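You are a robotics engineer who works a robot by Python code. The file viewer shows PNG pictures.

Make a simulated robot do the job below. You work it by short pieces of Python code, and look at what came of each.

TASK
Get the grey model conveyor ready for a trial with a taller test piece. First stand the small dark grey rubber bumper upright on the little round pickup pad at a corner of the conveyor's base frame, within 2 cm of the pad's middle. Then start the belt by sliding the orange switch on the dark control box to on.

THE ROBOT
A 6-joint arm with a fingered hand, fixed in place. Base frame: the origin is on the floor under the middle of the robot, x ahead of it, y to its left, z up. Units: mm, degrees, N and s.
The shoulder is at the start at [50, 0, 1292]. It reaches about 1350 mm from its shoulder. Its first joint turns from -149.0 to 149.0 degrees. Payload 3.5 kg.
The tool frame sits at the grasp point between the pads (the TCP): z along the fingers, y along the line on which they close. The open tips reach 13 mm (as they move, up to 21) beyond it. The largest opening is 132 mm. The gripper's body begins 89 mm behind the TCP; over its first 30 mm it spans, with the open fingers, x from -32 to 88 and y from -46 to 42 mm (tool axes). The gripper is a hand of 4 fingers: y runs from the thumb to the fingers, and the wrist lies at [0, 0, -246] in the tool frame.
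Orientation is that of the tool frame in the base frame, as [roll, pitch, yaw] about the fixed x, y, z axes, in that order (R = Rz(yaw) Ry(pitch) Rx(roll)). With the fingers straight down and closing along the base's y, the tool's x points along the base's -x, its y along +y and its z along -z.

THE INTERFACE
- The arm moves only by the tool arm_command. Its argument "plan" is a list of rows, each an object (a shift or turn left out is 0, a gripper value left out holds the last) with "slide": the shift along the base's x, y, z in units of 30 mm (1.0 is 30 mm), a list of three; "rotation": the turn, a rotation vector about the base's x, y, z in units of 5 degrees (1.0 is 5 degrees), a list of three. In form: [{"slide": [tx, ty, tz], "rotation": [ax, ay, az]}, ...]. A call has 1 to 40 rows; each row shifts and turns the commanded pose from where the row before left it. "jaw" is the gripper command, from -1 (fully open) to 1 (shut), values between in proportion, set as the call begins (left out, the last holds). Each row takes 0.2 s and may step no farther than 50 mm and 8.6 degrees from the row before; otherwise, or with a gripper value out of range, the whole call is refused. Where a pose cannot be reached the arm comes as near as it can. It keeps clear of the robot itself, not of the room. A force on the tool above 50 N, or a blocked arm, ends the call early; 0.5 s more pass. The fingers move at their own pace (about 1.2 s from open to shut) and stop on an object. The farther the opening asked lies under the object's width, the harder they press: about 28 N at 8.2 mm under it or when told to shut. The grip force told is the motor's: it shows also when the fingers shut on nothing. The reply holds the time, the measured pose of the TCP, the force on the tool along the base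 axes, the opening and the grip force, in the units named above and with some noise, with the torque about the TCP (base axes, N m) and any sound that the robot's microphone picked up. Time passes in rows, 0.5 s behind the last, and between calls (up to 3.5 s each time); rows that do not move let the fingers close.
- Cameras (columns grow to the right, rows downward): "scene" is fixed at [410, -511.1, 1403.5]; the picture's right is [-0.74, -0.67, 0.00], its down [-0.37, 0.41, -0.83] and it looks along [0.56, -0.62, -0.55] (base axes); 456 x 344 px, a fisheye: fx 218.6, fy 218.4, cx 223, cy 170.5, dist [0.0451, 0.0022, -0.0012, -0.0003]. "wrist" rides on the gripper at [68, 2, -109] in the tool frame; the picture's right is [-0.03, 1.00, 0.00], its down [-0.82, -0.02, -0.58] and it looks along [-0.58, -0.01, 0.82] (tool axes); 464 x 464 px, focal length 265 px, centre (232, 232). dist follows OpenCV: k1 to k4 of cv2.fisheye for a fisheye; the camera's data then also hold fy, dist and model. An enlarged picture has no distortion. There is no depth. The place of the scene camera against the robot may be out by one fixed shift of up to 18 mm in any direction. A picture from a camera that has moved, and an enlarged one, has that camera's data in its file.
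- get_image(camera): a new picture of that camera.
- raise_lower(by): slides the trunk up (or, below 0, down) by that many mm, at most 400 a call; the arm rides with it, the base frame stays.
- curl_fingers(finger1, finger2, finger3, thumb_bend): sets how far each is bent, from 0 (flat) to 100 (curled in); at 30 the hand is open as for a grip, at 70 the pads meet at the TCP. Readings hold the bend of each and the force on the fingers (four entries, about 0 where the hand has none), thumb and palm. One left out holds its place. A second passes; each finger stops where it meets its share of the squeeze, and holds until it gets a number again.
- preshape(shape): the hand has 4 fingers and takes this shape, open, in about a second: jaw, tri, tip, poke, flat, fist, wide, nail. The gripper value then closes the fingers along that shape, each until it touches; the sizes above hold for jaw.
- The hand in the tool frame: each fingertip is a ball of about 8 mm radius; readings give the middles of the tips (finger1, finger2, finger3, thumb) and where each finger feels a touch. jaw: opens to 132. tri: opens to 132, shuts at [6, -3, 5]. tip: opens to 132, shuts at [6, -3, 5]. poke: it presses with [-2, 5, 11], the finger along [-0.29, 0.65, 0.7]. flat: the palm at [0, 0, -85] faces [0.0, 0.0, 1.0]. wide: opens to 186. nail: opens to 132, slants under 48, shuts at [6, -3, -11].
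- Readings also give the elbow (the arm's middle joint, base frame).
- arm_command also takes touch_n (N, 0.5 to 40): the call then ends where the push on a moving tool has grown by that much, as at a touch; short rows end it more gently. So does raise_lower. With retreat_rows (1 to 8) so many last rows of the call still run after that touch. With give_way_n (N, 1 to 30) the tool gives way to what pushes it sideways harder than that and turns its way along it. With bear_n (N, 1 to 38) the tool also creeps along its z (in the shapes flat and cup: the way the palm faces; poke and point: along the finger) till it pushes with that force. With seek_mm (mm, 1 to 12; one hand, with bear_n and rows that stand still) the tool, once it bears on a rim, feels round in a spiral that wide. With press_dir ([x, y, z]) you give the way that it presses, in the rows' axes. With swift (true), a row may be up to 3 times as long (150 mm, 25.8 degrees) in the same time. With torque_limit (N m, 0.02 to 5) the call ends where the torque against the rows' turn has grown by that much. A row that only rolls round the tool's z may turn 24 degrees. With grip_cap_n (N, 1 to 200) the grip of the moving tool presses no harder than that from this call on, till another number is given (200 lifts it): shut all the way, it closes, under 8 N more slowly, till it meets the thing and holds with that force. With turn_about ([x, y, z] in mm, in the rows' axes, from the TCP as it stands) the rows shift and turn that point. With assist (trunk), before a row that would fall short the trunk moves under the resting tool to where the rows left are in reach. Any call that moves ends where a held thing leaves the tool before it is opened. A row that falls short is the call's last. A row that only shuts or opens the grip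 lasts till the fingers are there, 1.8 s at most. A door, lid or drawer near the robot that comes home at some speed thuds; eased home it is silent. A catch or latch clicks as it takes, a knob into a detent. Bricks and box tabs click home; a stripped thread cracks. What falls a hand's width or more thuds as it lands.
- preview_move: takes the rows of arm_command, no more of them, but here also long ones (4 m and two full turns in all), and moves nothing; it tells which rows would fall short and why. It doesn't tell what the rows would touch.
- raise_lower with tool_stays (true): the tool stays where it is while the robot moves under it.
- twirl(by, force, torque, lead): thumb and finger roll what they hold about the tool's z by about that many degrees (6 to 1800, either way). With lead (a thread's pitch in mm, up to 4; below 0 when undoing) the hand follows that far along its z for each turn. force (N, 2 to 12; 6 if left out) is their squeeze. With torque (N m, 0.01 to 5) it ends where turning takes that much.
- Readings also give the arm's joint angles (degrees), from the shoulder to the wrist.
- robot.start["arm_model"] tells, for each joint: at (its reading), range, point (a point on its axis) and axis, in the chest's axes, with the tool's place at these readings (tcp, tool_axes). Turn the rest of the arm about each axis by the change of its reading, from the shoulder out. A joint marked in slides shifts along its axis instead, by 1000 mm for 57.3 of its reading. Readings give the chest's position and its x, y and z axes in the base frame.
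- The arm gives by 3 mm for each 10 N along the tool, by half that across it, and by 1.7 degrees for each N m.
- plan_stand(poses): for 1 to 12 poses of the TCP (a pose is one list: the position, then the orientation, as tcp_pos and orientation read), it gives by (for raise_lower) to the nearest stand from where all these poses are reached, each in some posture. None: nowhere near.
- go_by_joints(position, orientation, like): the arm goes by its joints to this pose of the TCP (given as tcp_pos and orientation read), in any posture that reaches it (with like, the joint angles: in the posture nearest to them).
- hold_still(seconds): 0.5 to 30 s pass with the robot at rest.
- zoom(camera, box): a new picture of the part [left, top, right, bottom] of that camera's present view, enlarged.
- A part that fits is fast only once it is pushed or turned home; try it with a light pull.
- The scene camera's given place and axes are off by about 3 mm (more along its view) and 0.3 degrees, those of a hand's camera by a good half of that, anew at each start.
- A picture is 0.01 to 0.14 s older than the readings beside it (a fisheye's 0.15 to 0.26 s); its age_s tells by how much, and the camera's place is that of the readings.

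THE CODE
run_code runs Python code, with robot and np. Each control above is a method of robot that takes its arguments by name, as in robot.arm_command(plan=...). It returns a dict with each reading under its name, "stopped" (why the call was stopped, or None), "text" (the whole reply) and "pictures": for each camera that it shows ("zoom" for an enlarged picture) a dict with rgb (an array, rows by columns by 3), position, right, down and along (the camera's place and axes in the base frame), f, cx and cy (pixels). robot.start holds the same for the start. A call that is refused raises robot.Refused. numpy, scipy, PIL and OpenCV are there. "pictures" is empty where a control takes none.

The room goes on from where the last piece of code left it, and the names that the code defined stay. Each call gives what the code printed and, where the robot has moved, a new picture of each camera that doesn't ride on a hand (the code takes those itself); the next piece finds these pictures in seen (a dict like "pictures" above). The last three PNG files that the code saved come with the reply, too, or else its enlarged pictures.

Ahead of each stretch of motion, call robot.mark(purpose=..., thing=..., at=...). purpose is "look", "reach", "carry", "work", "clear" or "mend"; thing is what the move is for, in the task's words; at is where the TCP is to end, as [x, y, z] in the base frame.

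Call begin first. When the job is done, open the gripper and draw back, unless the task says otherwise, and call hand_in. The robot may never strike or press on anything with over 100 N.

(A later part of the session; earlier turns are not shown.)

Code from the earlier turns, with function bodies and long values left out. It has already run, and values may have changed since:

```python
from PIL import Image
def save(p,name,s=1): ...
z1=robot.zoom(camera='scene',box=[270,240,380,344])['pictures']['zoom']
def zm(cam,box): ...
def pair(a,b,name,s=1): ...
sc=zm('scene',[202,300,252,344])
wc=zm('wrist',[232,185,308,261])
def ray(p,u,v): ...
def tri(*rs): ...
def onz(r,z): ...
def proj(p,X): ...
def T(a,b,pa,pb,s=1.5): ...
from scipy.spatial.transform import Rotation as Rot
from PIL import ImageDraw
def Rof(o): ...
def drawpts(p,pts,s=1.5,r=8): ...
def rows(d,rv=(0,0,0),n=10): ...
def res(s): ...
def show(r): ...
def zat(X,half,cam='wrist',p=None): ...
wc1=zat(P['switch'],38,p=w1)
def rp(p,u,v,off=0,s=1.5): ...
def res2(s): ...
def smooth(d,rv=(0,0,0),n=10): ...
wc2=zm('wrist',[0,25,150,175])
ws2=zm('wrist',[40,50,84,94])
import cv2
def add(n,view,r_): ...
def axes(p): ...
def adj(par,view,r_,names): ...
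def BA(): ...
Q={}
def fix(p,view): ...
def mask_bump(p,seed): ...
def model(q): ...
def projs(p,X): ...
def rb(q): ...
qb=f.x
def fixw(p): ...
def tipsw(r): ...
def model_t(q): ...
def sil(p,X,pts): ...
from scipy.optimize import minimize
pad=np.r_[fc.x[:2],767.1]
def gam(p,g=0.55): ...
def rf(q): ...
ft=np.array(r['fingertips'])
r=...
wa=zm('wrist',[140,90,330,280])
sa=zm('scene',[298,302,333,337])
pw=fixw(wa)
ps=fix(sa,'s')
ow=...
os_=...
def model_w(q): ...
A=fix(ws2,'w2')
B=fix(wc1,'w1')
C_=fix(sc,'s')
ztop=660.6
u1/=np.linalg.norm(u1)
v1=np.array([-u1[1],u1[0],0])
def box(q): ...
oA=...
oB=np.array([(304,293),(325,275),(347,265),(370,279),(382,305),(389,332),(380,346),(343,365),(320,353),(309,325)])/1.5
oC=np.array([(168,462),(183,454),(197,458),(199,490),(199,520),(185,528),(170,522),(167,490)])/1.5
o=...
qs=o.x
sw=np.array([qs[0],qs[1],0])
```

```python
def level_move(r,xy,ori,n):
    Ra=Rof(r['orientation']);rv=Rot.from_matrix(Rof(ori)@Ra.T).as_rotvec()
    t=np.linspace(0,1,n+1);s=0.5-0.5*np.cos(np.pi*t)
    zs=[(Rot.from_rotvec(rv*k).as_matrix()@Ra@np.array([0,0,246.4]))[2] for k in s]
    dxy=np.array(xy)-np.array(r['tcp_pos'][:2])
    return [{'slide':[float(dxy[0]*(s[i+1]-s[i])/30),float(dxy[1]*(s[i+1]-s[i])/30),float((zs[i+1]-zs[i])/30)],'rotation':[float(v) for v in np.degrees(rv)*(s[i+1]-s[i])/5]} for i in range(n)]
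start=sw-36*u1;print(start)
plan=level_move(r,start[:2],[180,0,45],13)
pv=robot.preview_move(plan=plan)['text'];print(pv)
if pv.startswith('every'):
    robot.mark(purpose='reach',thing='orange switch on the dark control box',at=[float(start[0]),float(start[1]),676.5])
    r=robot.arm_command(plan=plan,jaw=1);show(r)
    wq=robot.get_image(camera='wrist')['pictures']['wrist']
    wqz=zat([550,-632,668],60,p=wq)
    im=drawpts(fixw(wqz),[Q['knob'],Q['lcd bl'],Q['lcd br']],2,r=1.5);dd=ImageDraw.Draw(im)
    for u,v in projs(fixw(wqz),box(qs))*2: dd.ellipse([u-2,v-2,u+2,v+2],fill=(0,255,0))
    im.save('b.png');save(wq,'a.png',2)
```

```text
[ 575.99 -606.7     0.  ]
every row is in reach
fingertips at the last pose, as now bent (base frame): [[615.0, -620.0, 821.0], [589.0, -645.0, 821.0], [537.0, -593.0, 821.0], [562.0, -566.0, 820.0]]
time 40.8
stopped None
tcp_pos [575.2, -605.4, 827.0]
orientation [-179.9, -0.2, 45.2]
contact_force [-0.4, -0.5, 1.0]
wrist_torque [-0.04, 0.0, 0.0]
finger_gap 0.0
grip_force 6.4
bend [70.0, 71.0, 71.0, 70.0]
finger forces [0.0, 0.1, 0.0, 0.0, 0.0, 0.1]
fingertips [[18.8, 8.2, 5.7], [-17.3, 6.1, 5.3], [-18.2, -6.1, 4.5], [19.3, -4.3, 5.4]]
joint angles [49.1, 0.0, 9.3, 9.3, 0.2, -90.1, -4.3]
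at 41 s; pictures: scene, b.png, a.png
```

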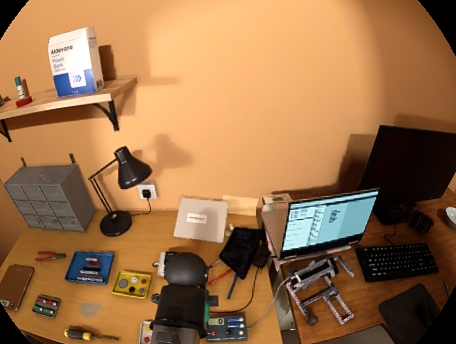

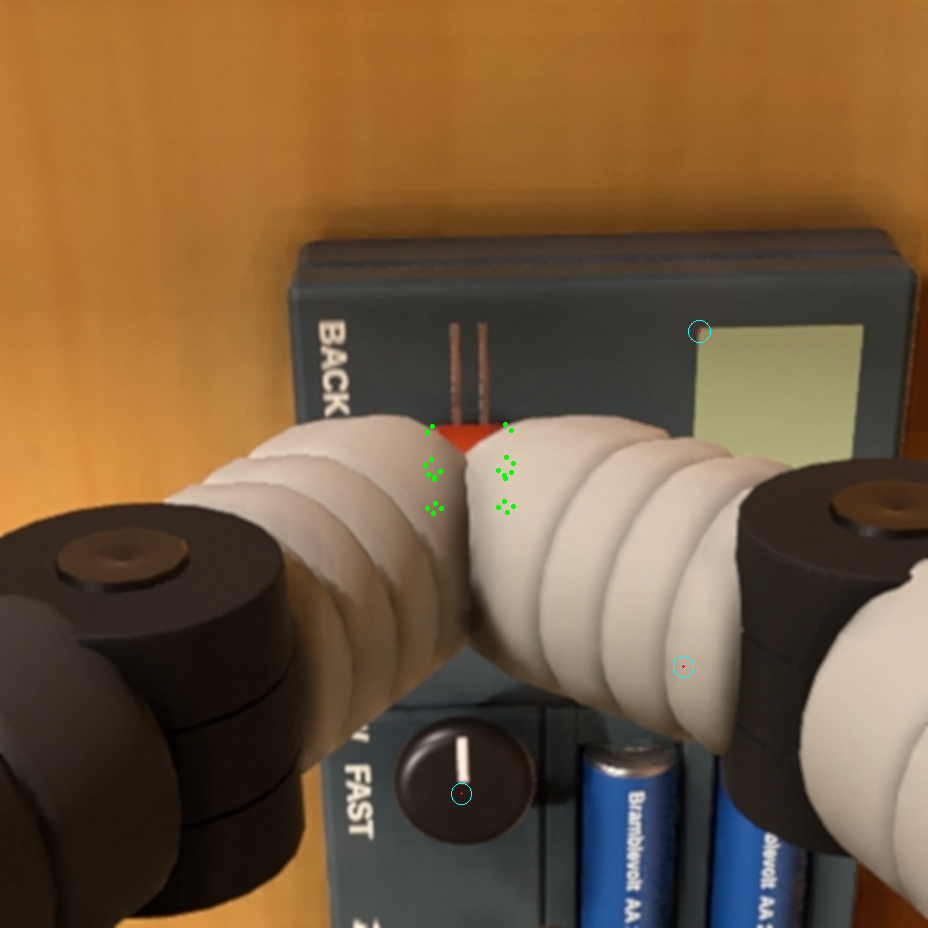

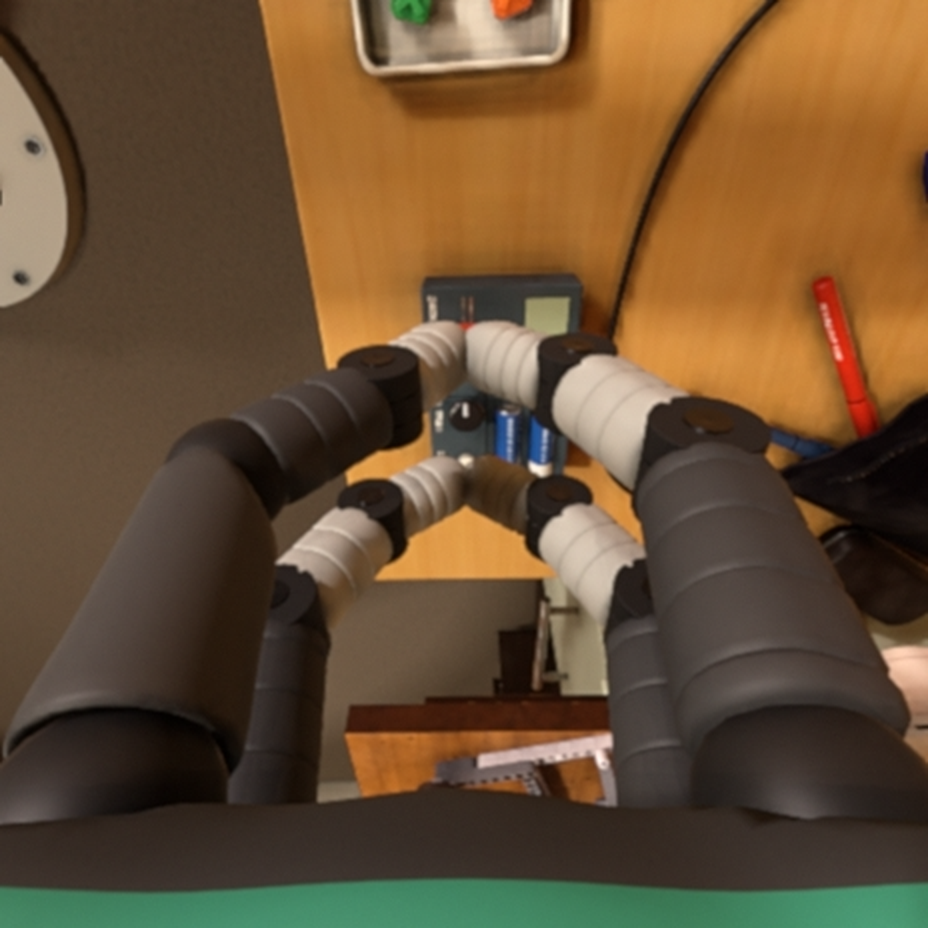

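```python
robot.mark(purpose='reach',thing='orange switch on the dark control box',at=[575.5,-606,677])
r=robot.raise_lower(by=-136);show(r)
r=robot.raise_lower(by=676.8-r['tcp_pos'][2],touch_n=3);show(r)
wq=robot.get_image(camera='wrist')['pictures']['wrist']
wqz=zat([550,-632,668],80,p=wq)
im=drawpts(fixw(wqz),[Q['knob'],Q['lcd bl'],Q['lcd br']],2,r=1.5);dd=ImageDraw.Draw(im)
for u,v in projs(fixw(wqz),box(qs))*2: dd.ellipse([u-2,v-2,u+2,v+2],fill=(0,255,0))
im.save('b.png');save(wq,'a.png',2)
print([( round(float((t-sw)@u1),1),round(float((t-sw)@v1),1),round(float(t[2]),1)) for t in tipsw(r)])
```

```text
time 42.9
stopped None
tcp_pos [575.4, -605.8, 689.6]
orientation [-179.9, -0.2, 45.2]
contact_force [0.2, 0.0, 0.1]
wrist_torque [-0.02, 0.03, -0.01]
finger_gap 0.0
grip_force 5.8
bend [70.0, 71.0, 71.0, 70.0]
finger forces [0.0, 0.1, 0.0, 0.1, 0.1, 0.0]
fingertips [[18.8, 8.2, 5.7], [-17.3, 6.1, 5.3], [-18.2, -6.1, 4.5], [19.3, -4.3, 5.4]]
joint angles [49.1, 0.0, 9.3, 9.3, 0.2, -90.1, -4.3]
time 44.2
stopped None
tcp_pos [575.8, -605.5, 677.8]
orientation [-179.9, -0.2, 45.2]
contact_force [-0.8, -0.2, 0.3]
wrist_torque [-0.01, 0.02, 0.0]
finger_gap 0.0
grip_force 6.5
bend [70.0, 71.0, 71.0, 70.0]
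finger forces [0.0, 0.1, 0.1, 0.0, 0.1, 0.1]
fingertips [[18.8, 8.2, 5.7], [-17.3, 6.1, 5.3], [-18.2, -6.1, 4.5], [19.3, -4.3, 5.4]]
joint angles [49.1, 0.0, 9.3, 9.3, 0.2, -90.1, -4.3]
[(-55.6, 7.1, 672.2), (-19.5, 5.2, 672.4), (-18.5, -7.0, 673.2), (-56.0, -5.4, 672.5)]
at 44 s; pictures: scene, b.png, a.png
```

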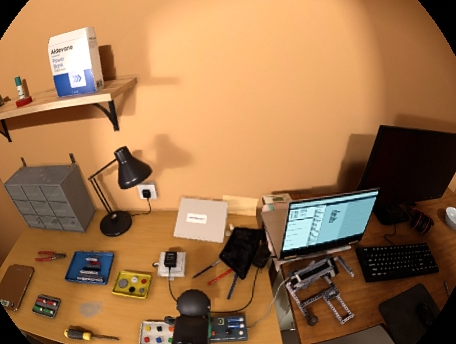

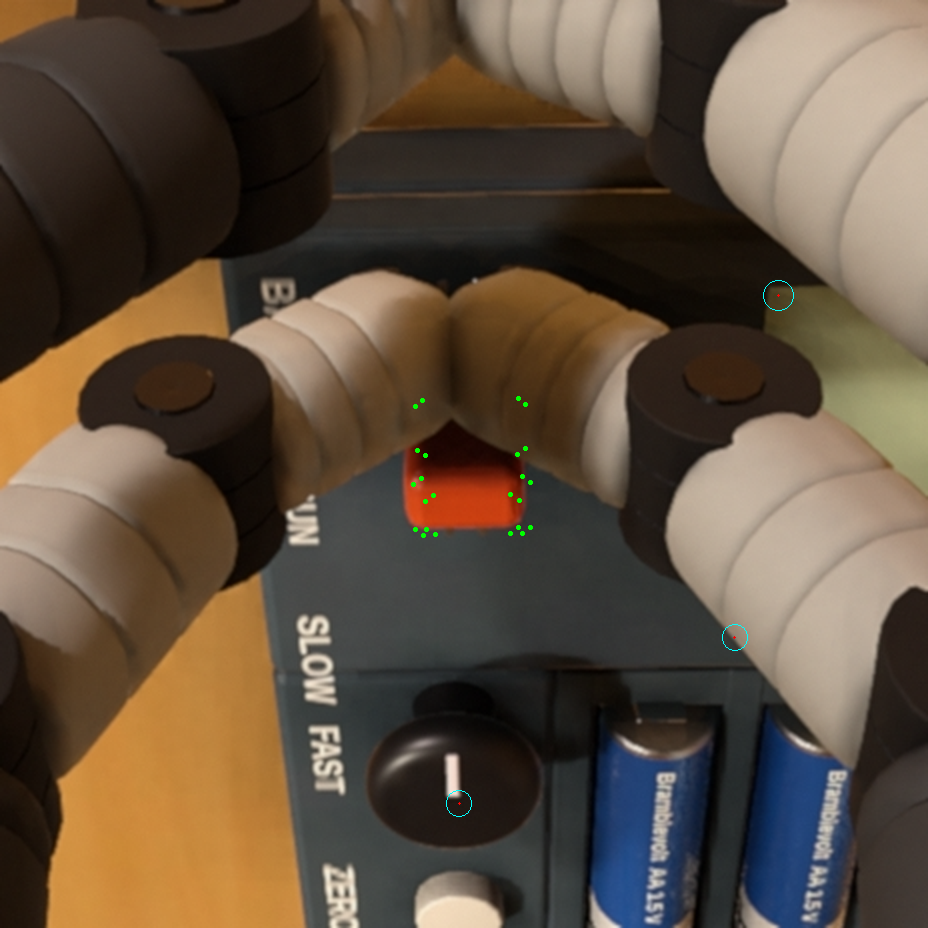

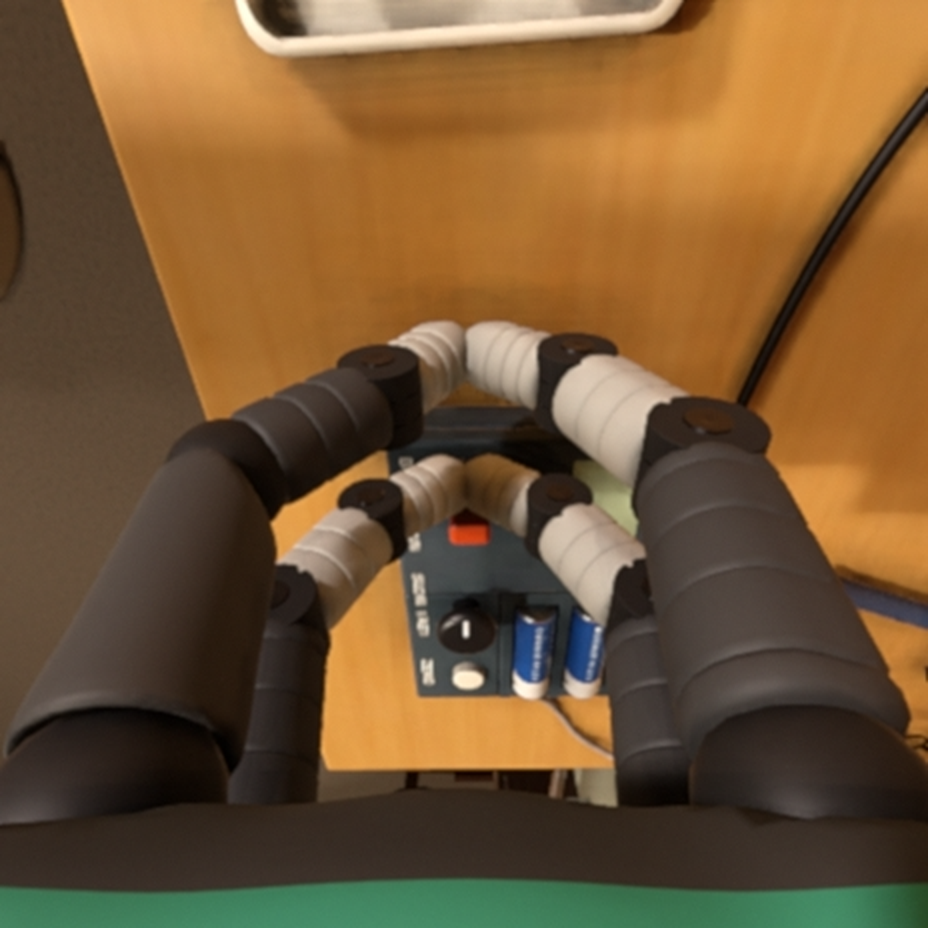

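```python
def boxcheck(name):
    wq=robot.get_image(camera='wrist')['pictures']['wrist']
    wqz=zat([540,-642,668],85,p=wq)
    im=drawpts(fixw(wqz),[Q['knob'],Q['zero'],Q['lcd bl'],Q['lcd br']],2,r=1.5);dd=ImageDraw.Draw(im)
    for u,v in projs(fixw(wqz),box(qs))*2: dd.ellipse([u-2,v-2,u+2,v+2],fill=(0,255,0))
    im.save(name);return wqz
belt0=zm('scene',[283,250,348,300])
end=np.array(r['tcp_pos'])+20.5*u1
robot.mark(purpose='work',thing='orange switch on the dark control box',at=[float(v) for v in end])
r=robot.arm_command(plan=rows(20.5*u1+0.8*v1,n=12),touch_n=5);print(r['text'])
wz_=boxcheck('a.png')
print([( round(float((t-sw)@u1),1),round(float((t-sw)@v1),1),round(float(t[2]),1)) for t in tipsw(r)])
```

```text
time: 47.0
tcp_pos: [561.5, -621.9, 677.3]
orientation: [-179.9, -0.2, 45.2]
contact_force: [0.8, 1.1, 0.4]
wrist_torque: [0.03, 0.02, -0.01]
finger_gap: 0.0
grip_force: 5.7
shape: jaw
bend: [70.0, 71.0, 71.0, 70.0]
finger forces: [0.0, 0.0, 0.1, 0.1, 0.0, 0.0]
fingertips: [[18.8, 8.2, 5.7], [-17.3, 6.1, 5.3], [-18.2, -6.1, 4.5], [19.3, -4.3, 5.4]]
joint angles: [50.6, 0.0, 9.3, 9.3, 0.2, -90.1, -5.8]
elbow: [498.4, -545.0, 921.9]
joints allow a turn about the tool's z of: [170.0, -160.0]
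trunk travel left (down, up): [-589.0, 381.0]
chest position: [0.1, 1.0, 924.4]
chest axes: [[1.0, 0.0, 0.0], [0.0, 1.0, 0.0], [0.0, 0.0, 1.0]]
heard: click
[(-33.9, 8.6, 671.7), (2.2, 6.7, 671.9), (3.2, -5.5, 672.7), (-34.3, -3.9, 672.0)]
at 48 s; pictures: scene, a.png
```

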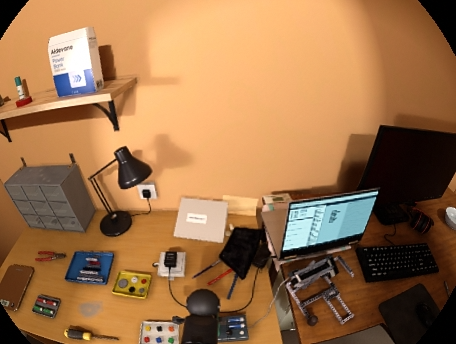

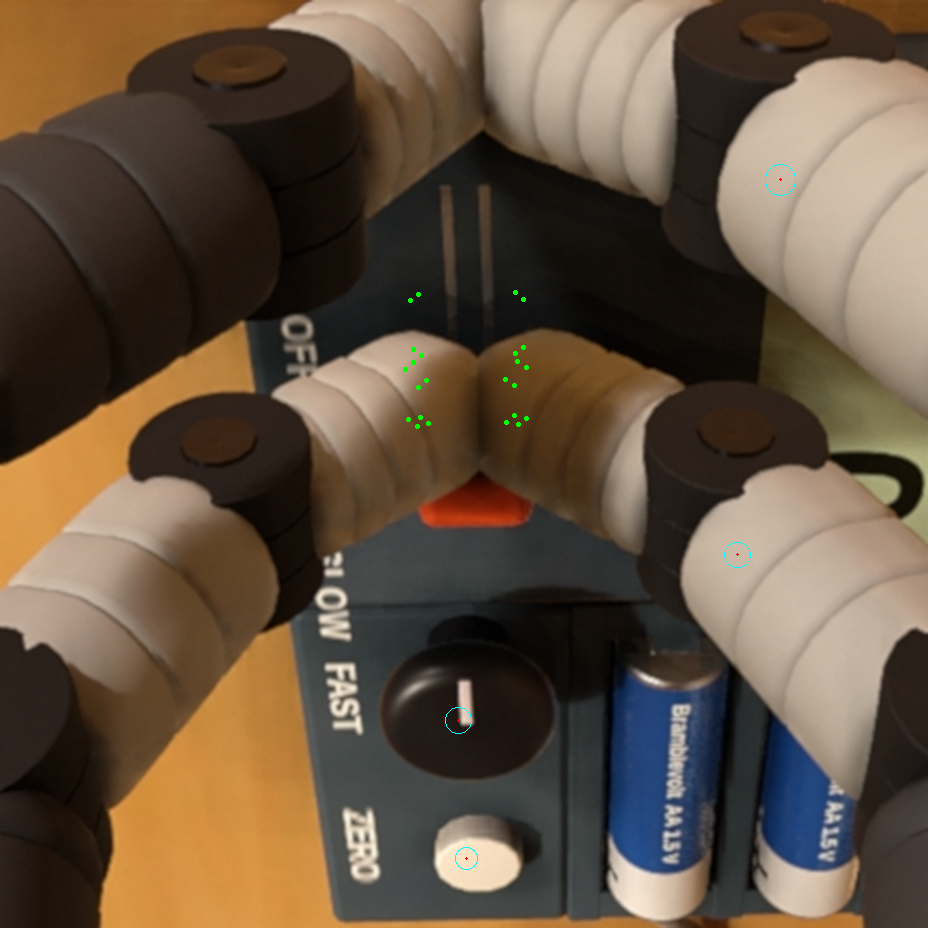

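```python
robot.mark(purpose='clear',thing='orange switch on the dark control box',at=[565,-560,857])
r=robot.raise_lower(by=180);show(r)
r=robot.arm_command(plan=smooth([5,62,0],n=7),jaw=-1,grip_cap_n=200);print(r['text'])
wq=robot.get_image(camera='wrist')['pictures']['wrist']
wqz=zat([545,-655,665],70,p=wq)
im=drawpts(fixw(wqz),[Q['knob'],Q['zero'],Q['lcd bl'],Q['lcd br']],2,r=1.5);dd=ImageDraw.Draw(im)
for u,v in projs(fixw(wqz),box(qs))*2: dd.ellipse([u-2,v-2,u+2,v+2],fill=(0,255,0))
im.save('a.png')
belt1=zm('scene',[283,250,348,300]);pair(gam(belt0,0.7),gam(belt1,0.7),'b.png',1.5)
zend=zm('scene',[270,240,380,344]);pair(z1,zend,'c.png',1.5)
```

```text
time 50.7
stopped None
tcp_pos [561.2, -622.4, 858.0]
orientation [-179.9, -0.2, 45.2]
contact_force [-0.1, 0.9, 0.1]
wrist_torque [-0.02, 0.02, 0.01]
finger_gap 0.0
grip_force 6.0
bend [70.0, 71.0, 71.0, 70.0]
finger forces [0.1, 0.0, 0.0, 0.1, 0.0, 0.0]
fingertips [[18.8, 8.2, 5.7], [-17.3, 6.1, 5.3], [-18.2, -6.1, 4.5], [19.3, -4.3, 5.4]]
joint angles [50.6, 0.0, 9.3, 9.3, 0.2, -90.1, -5.8]
time: 52.7
tcp_pos: [566.3, -561.0, 858.9]
orientation: [-179.9, -0.2, 45.2]
contact_force: [0.7, 0.5, -0.9]
wrist_torque: [-0.02, -0.01, -0.03]
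finger_gap: 132.0
grip_force: 0.1
shape: jaw
bend: [30.0, 30.0, 30.0, 30.0]
finger forces: [0.0, 0.0, 0.0, 0.0, 0.0, 0.1]
fingertips: [[18.2, 74.7, 4.9], [-18.6, 74.0, 5.7], [-17.8, -73.9, 6.5], [19.6, -74.5, 5.7]]
joint angles: [47.4, 0.0, 8.1, 8.1, 0.2, -90.1, -2.6]
elbow: [498.6, -486.2, 1104.9]
joints allow a turn about the tool's z of: [170.0, -170.0]
trunk travel left (down, up): [-769.0, 201.0]
chest position: [0.1, -0.2, 1103.1]
chest axes: [[1.0, 0.0, 0.0], [0.0, 1.0, 0.0], [0.0, 0.0, 1.0]]
at 55 s; pictures: scene, a.png, b.png, c.png
```

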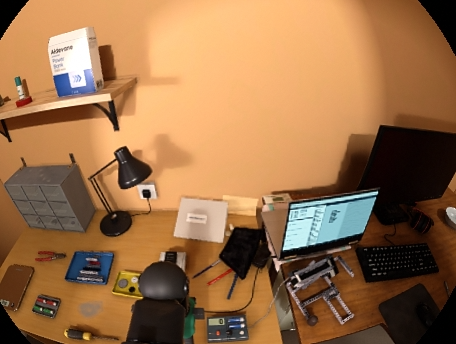

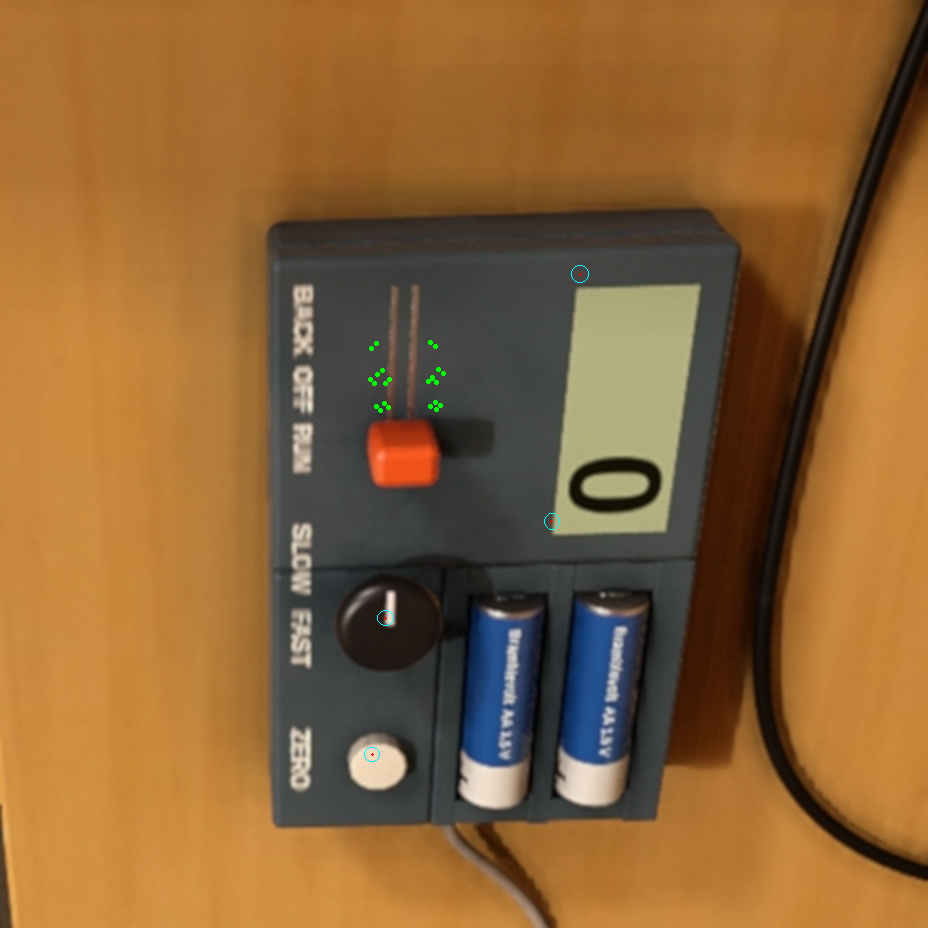

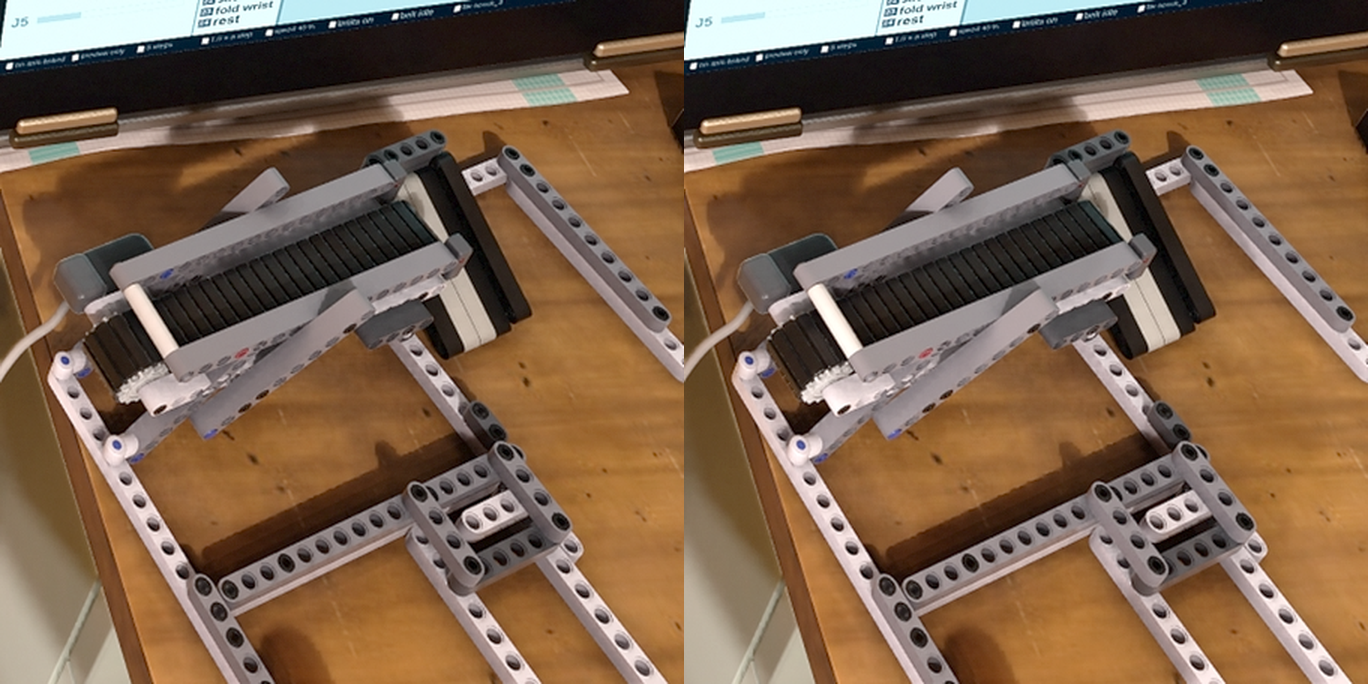

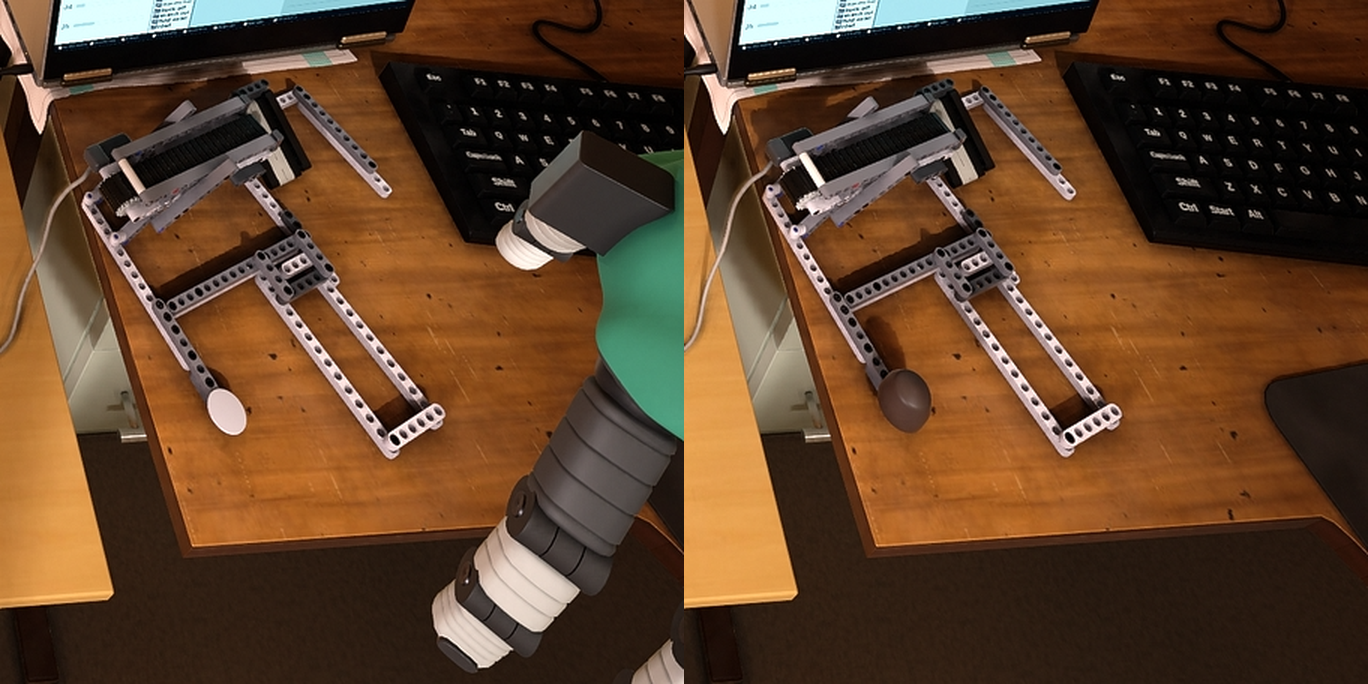

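```python
bx=[288,258,330,292]
fr=[]
for i in range(3):
    fr.append(zm('scene',bx))
    if i<2:
        h=robot.hold_still(seconds=0.7);print([l for l in h['text'].split('\n') if 'heard' in l or 'time' in l])
g=[gam(f_,0.6)['rgb'] for f_ in fr]
dif=np.clip(np.abs(cv2.GaussianBlur(g[0].astype(float),(0,0),1)-cv2.GaussianBlur(g[1].astype(float),(0,0),1))*6,0,255).astype(np.uint8)
Image.fromarray(np.vstack([np.hstack(g[:2]),np.hstack([g[2],dif])])).resize((1200,1200),Image.LANCZOS).save('a.png')
sf=zm('scene',[298,302,333,337]);sg=zm('scene',[202,300,252,344]);pair(gam(sf,0.7),sg,'b.png',1.5)
```

```text
['time: 58.2']
['time: 59.4']
at 62 s; pictures: scene, a.png, b.png
```

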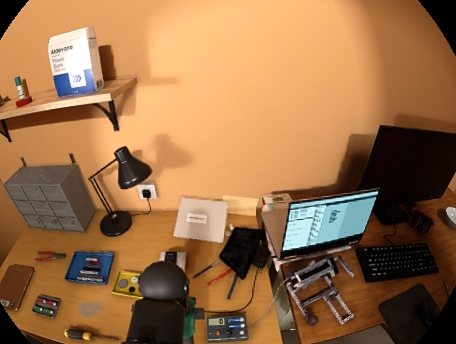

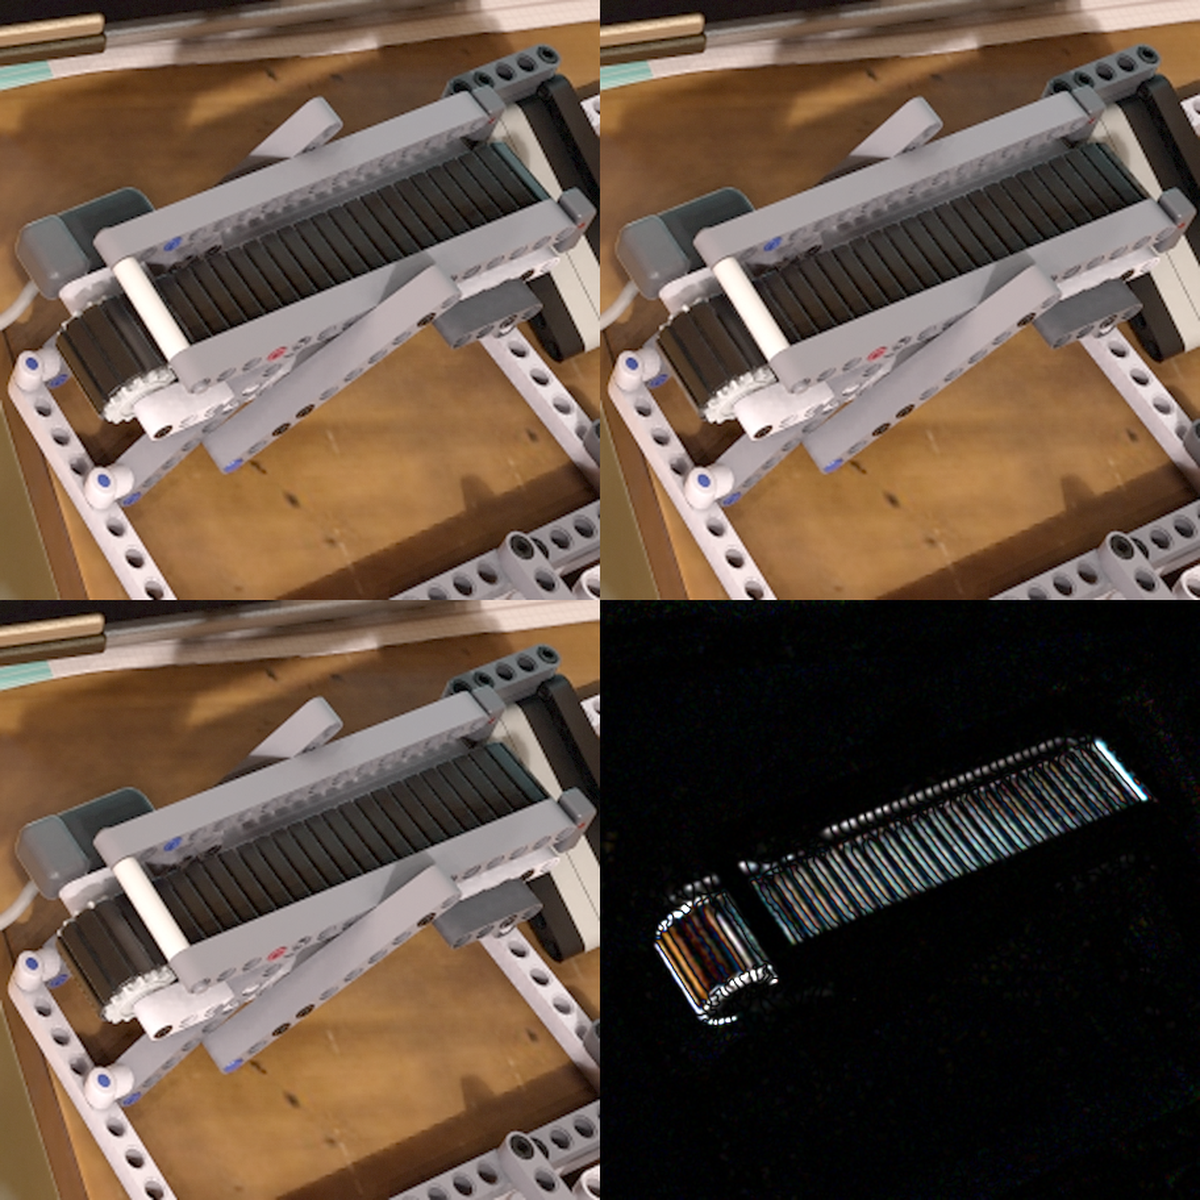

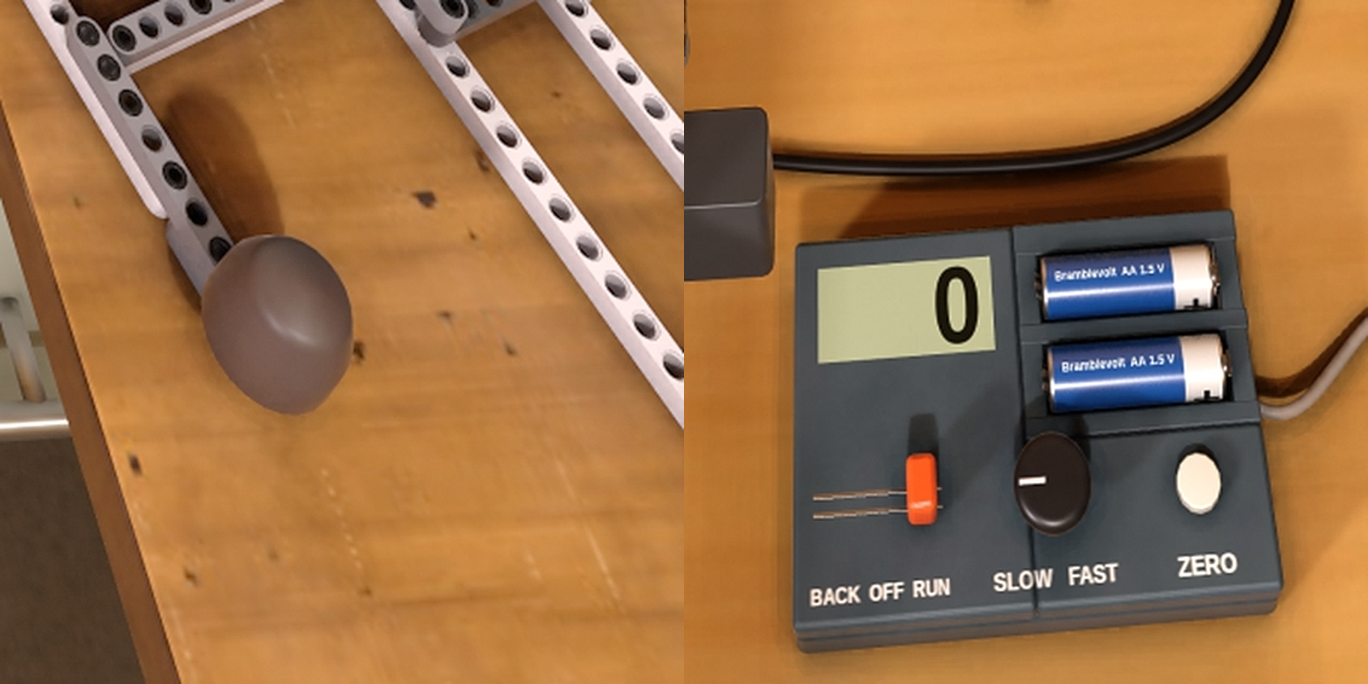

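Request:
hand_in()

```text
Handed in.
```

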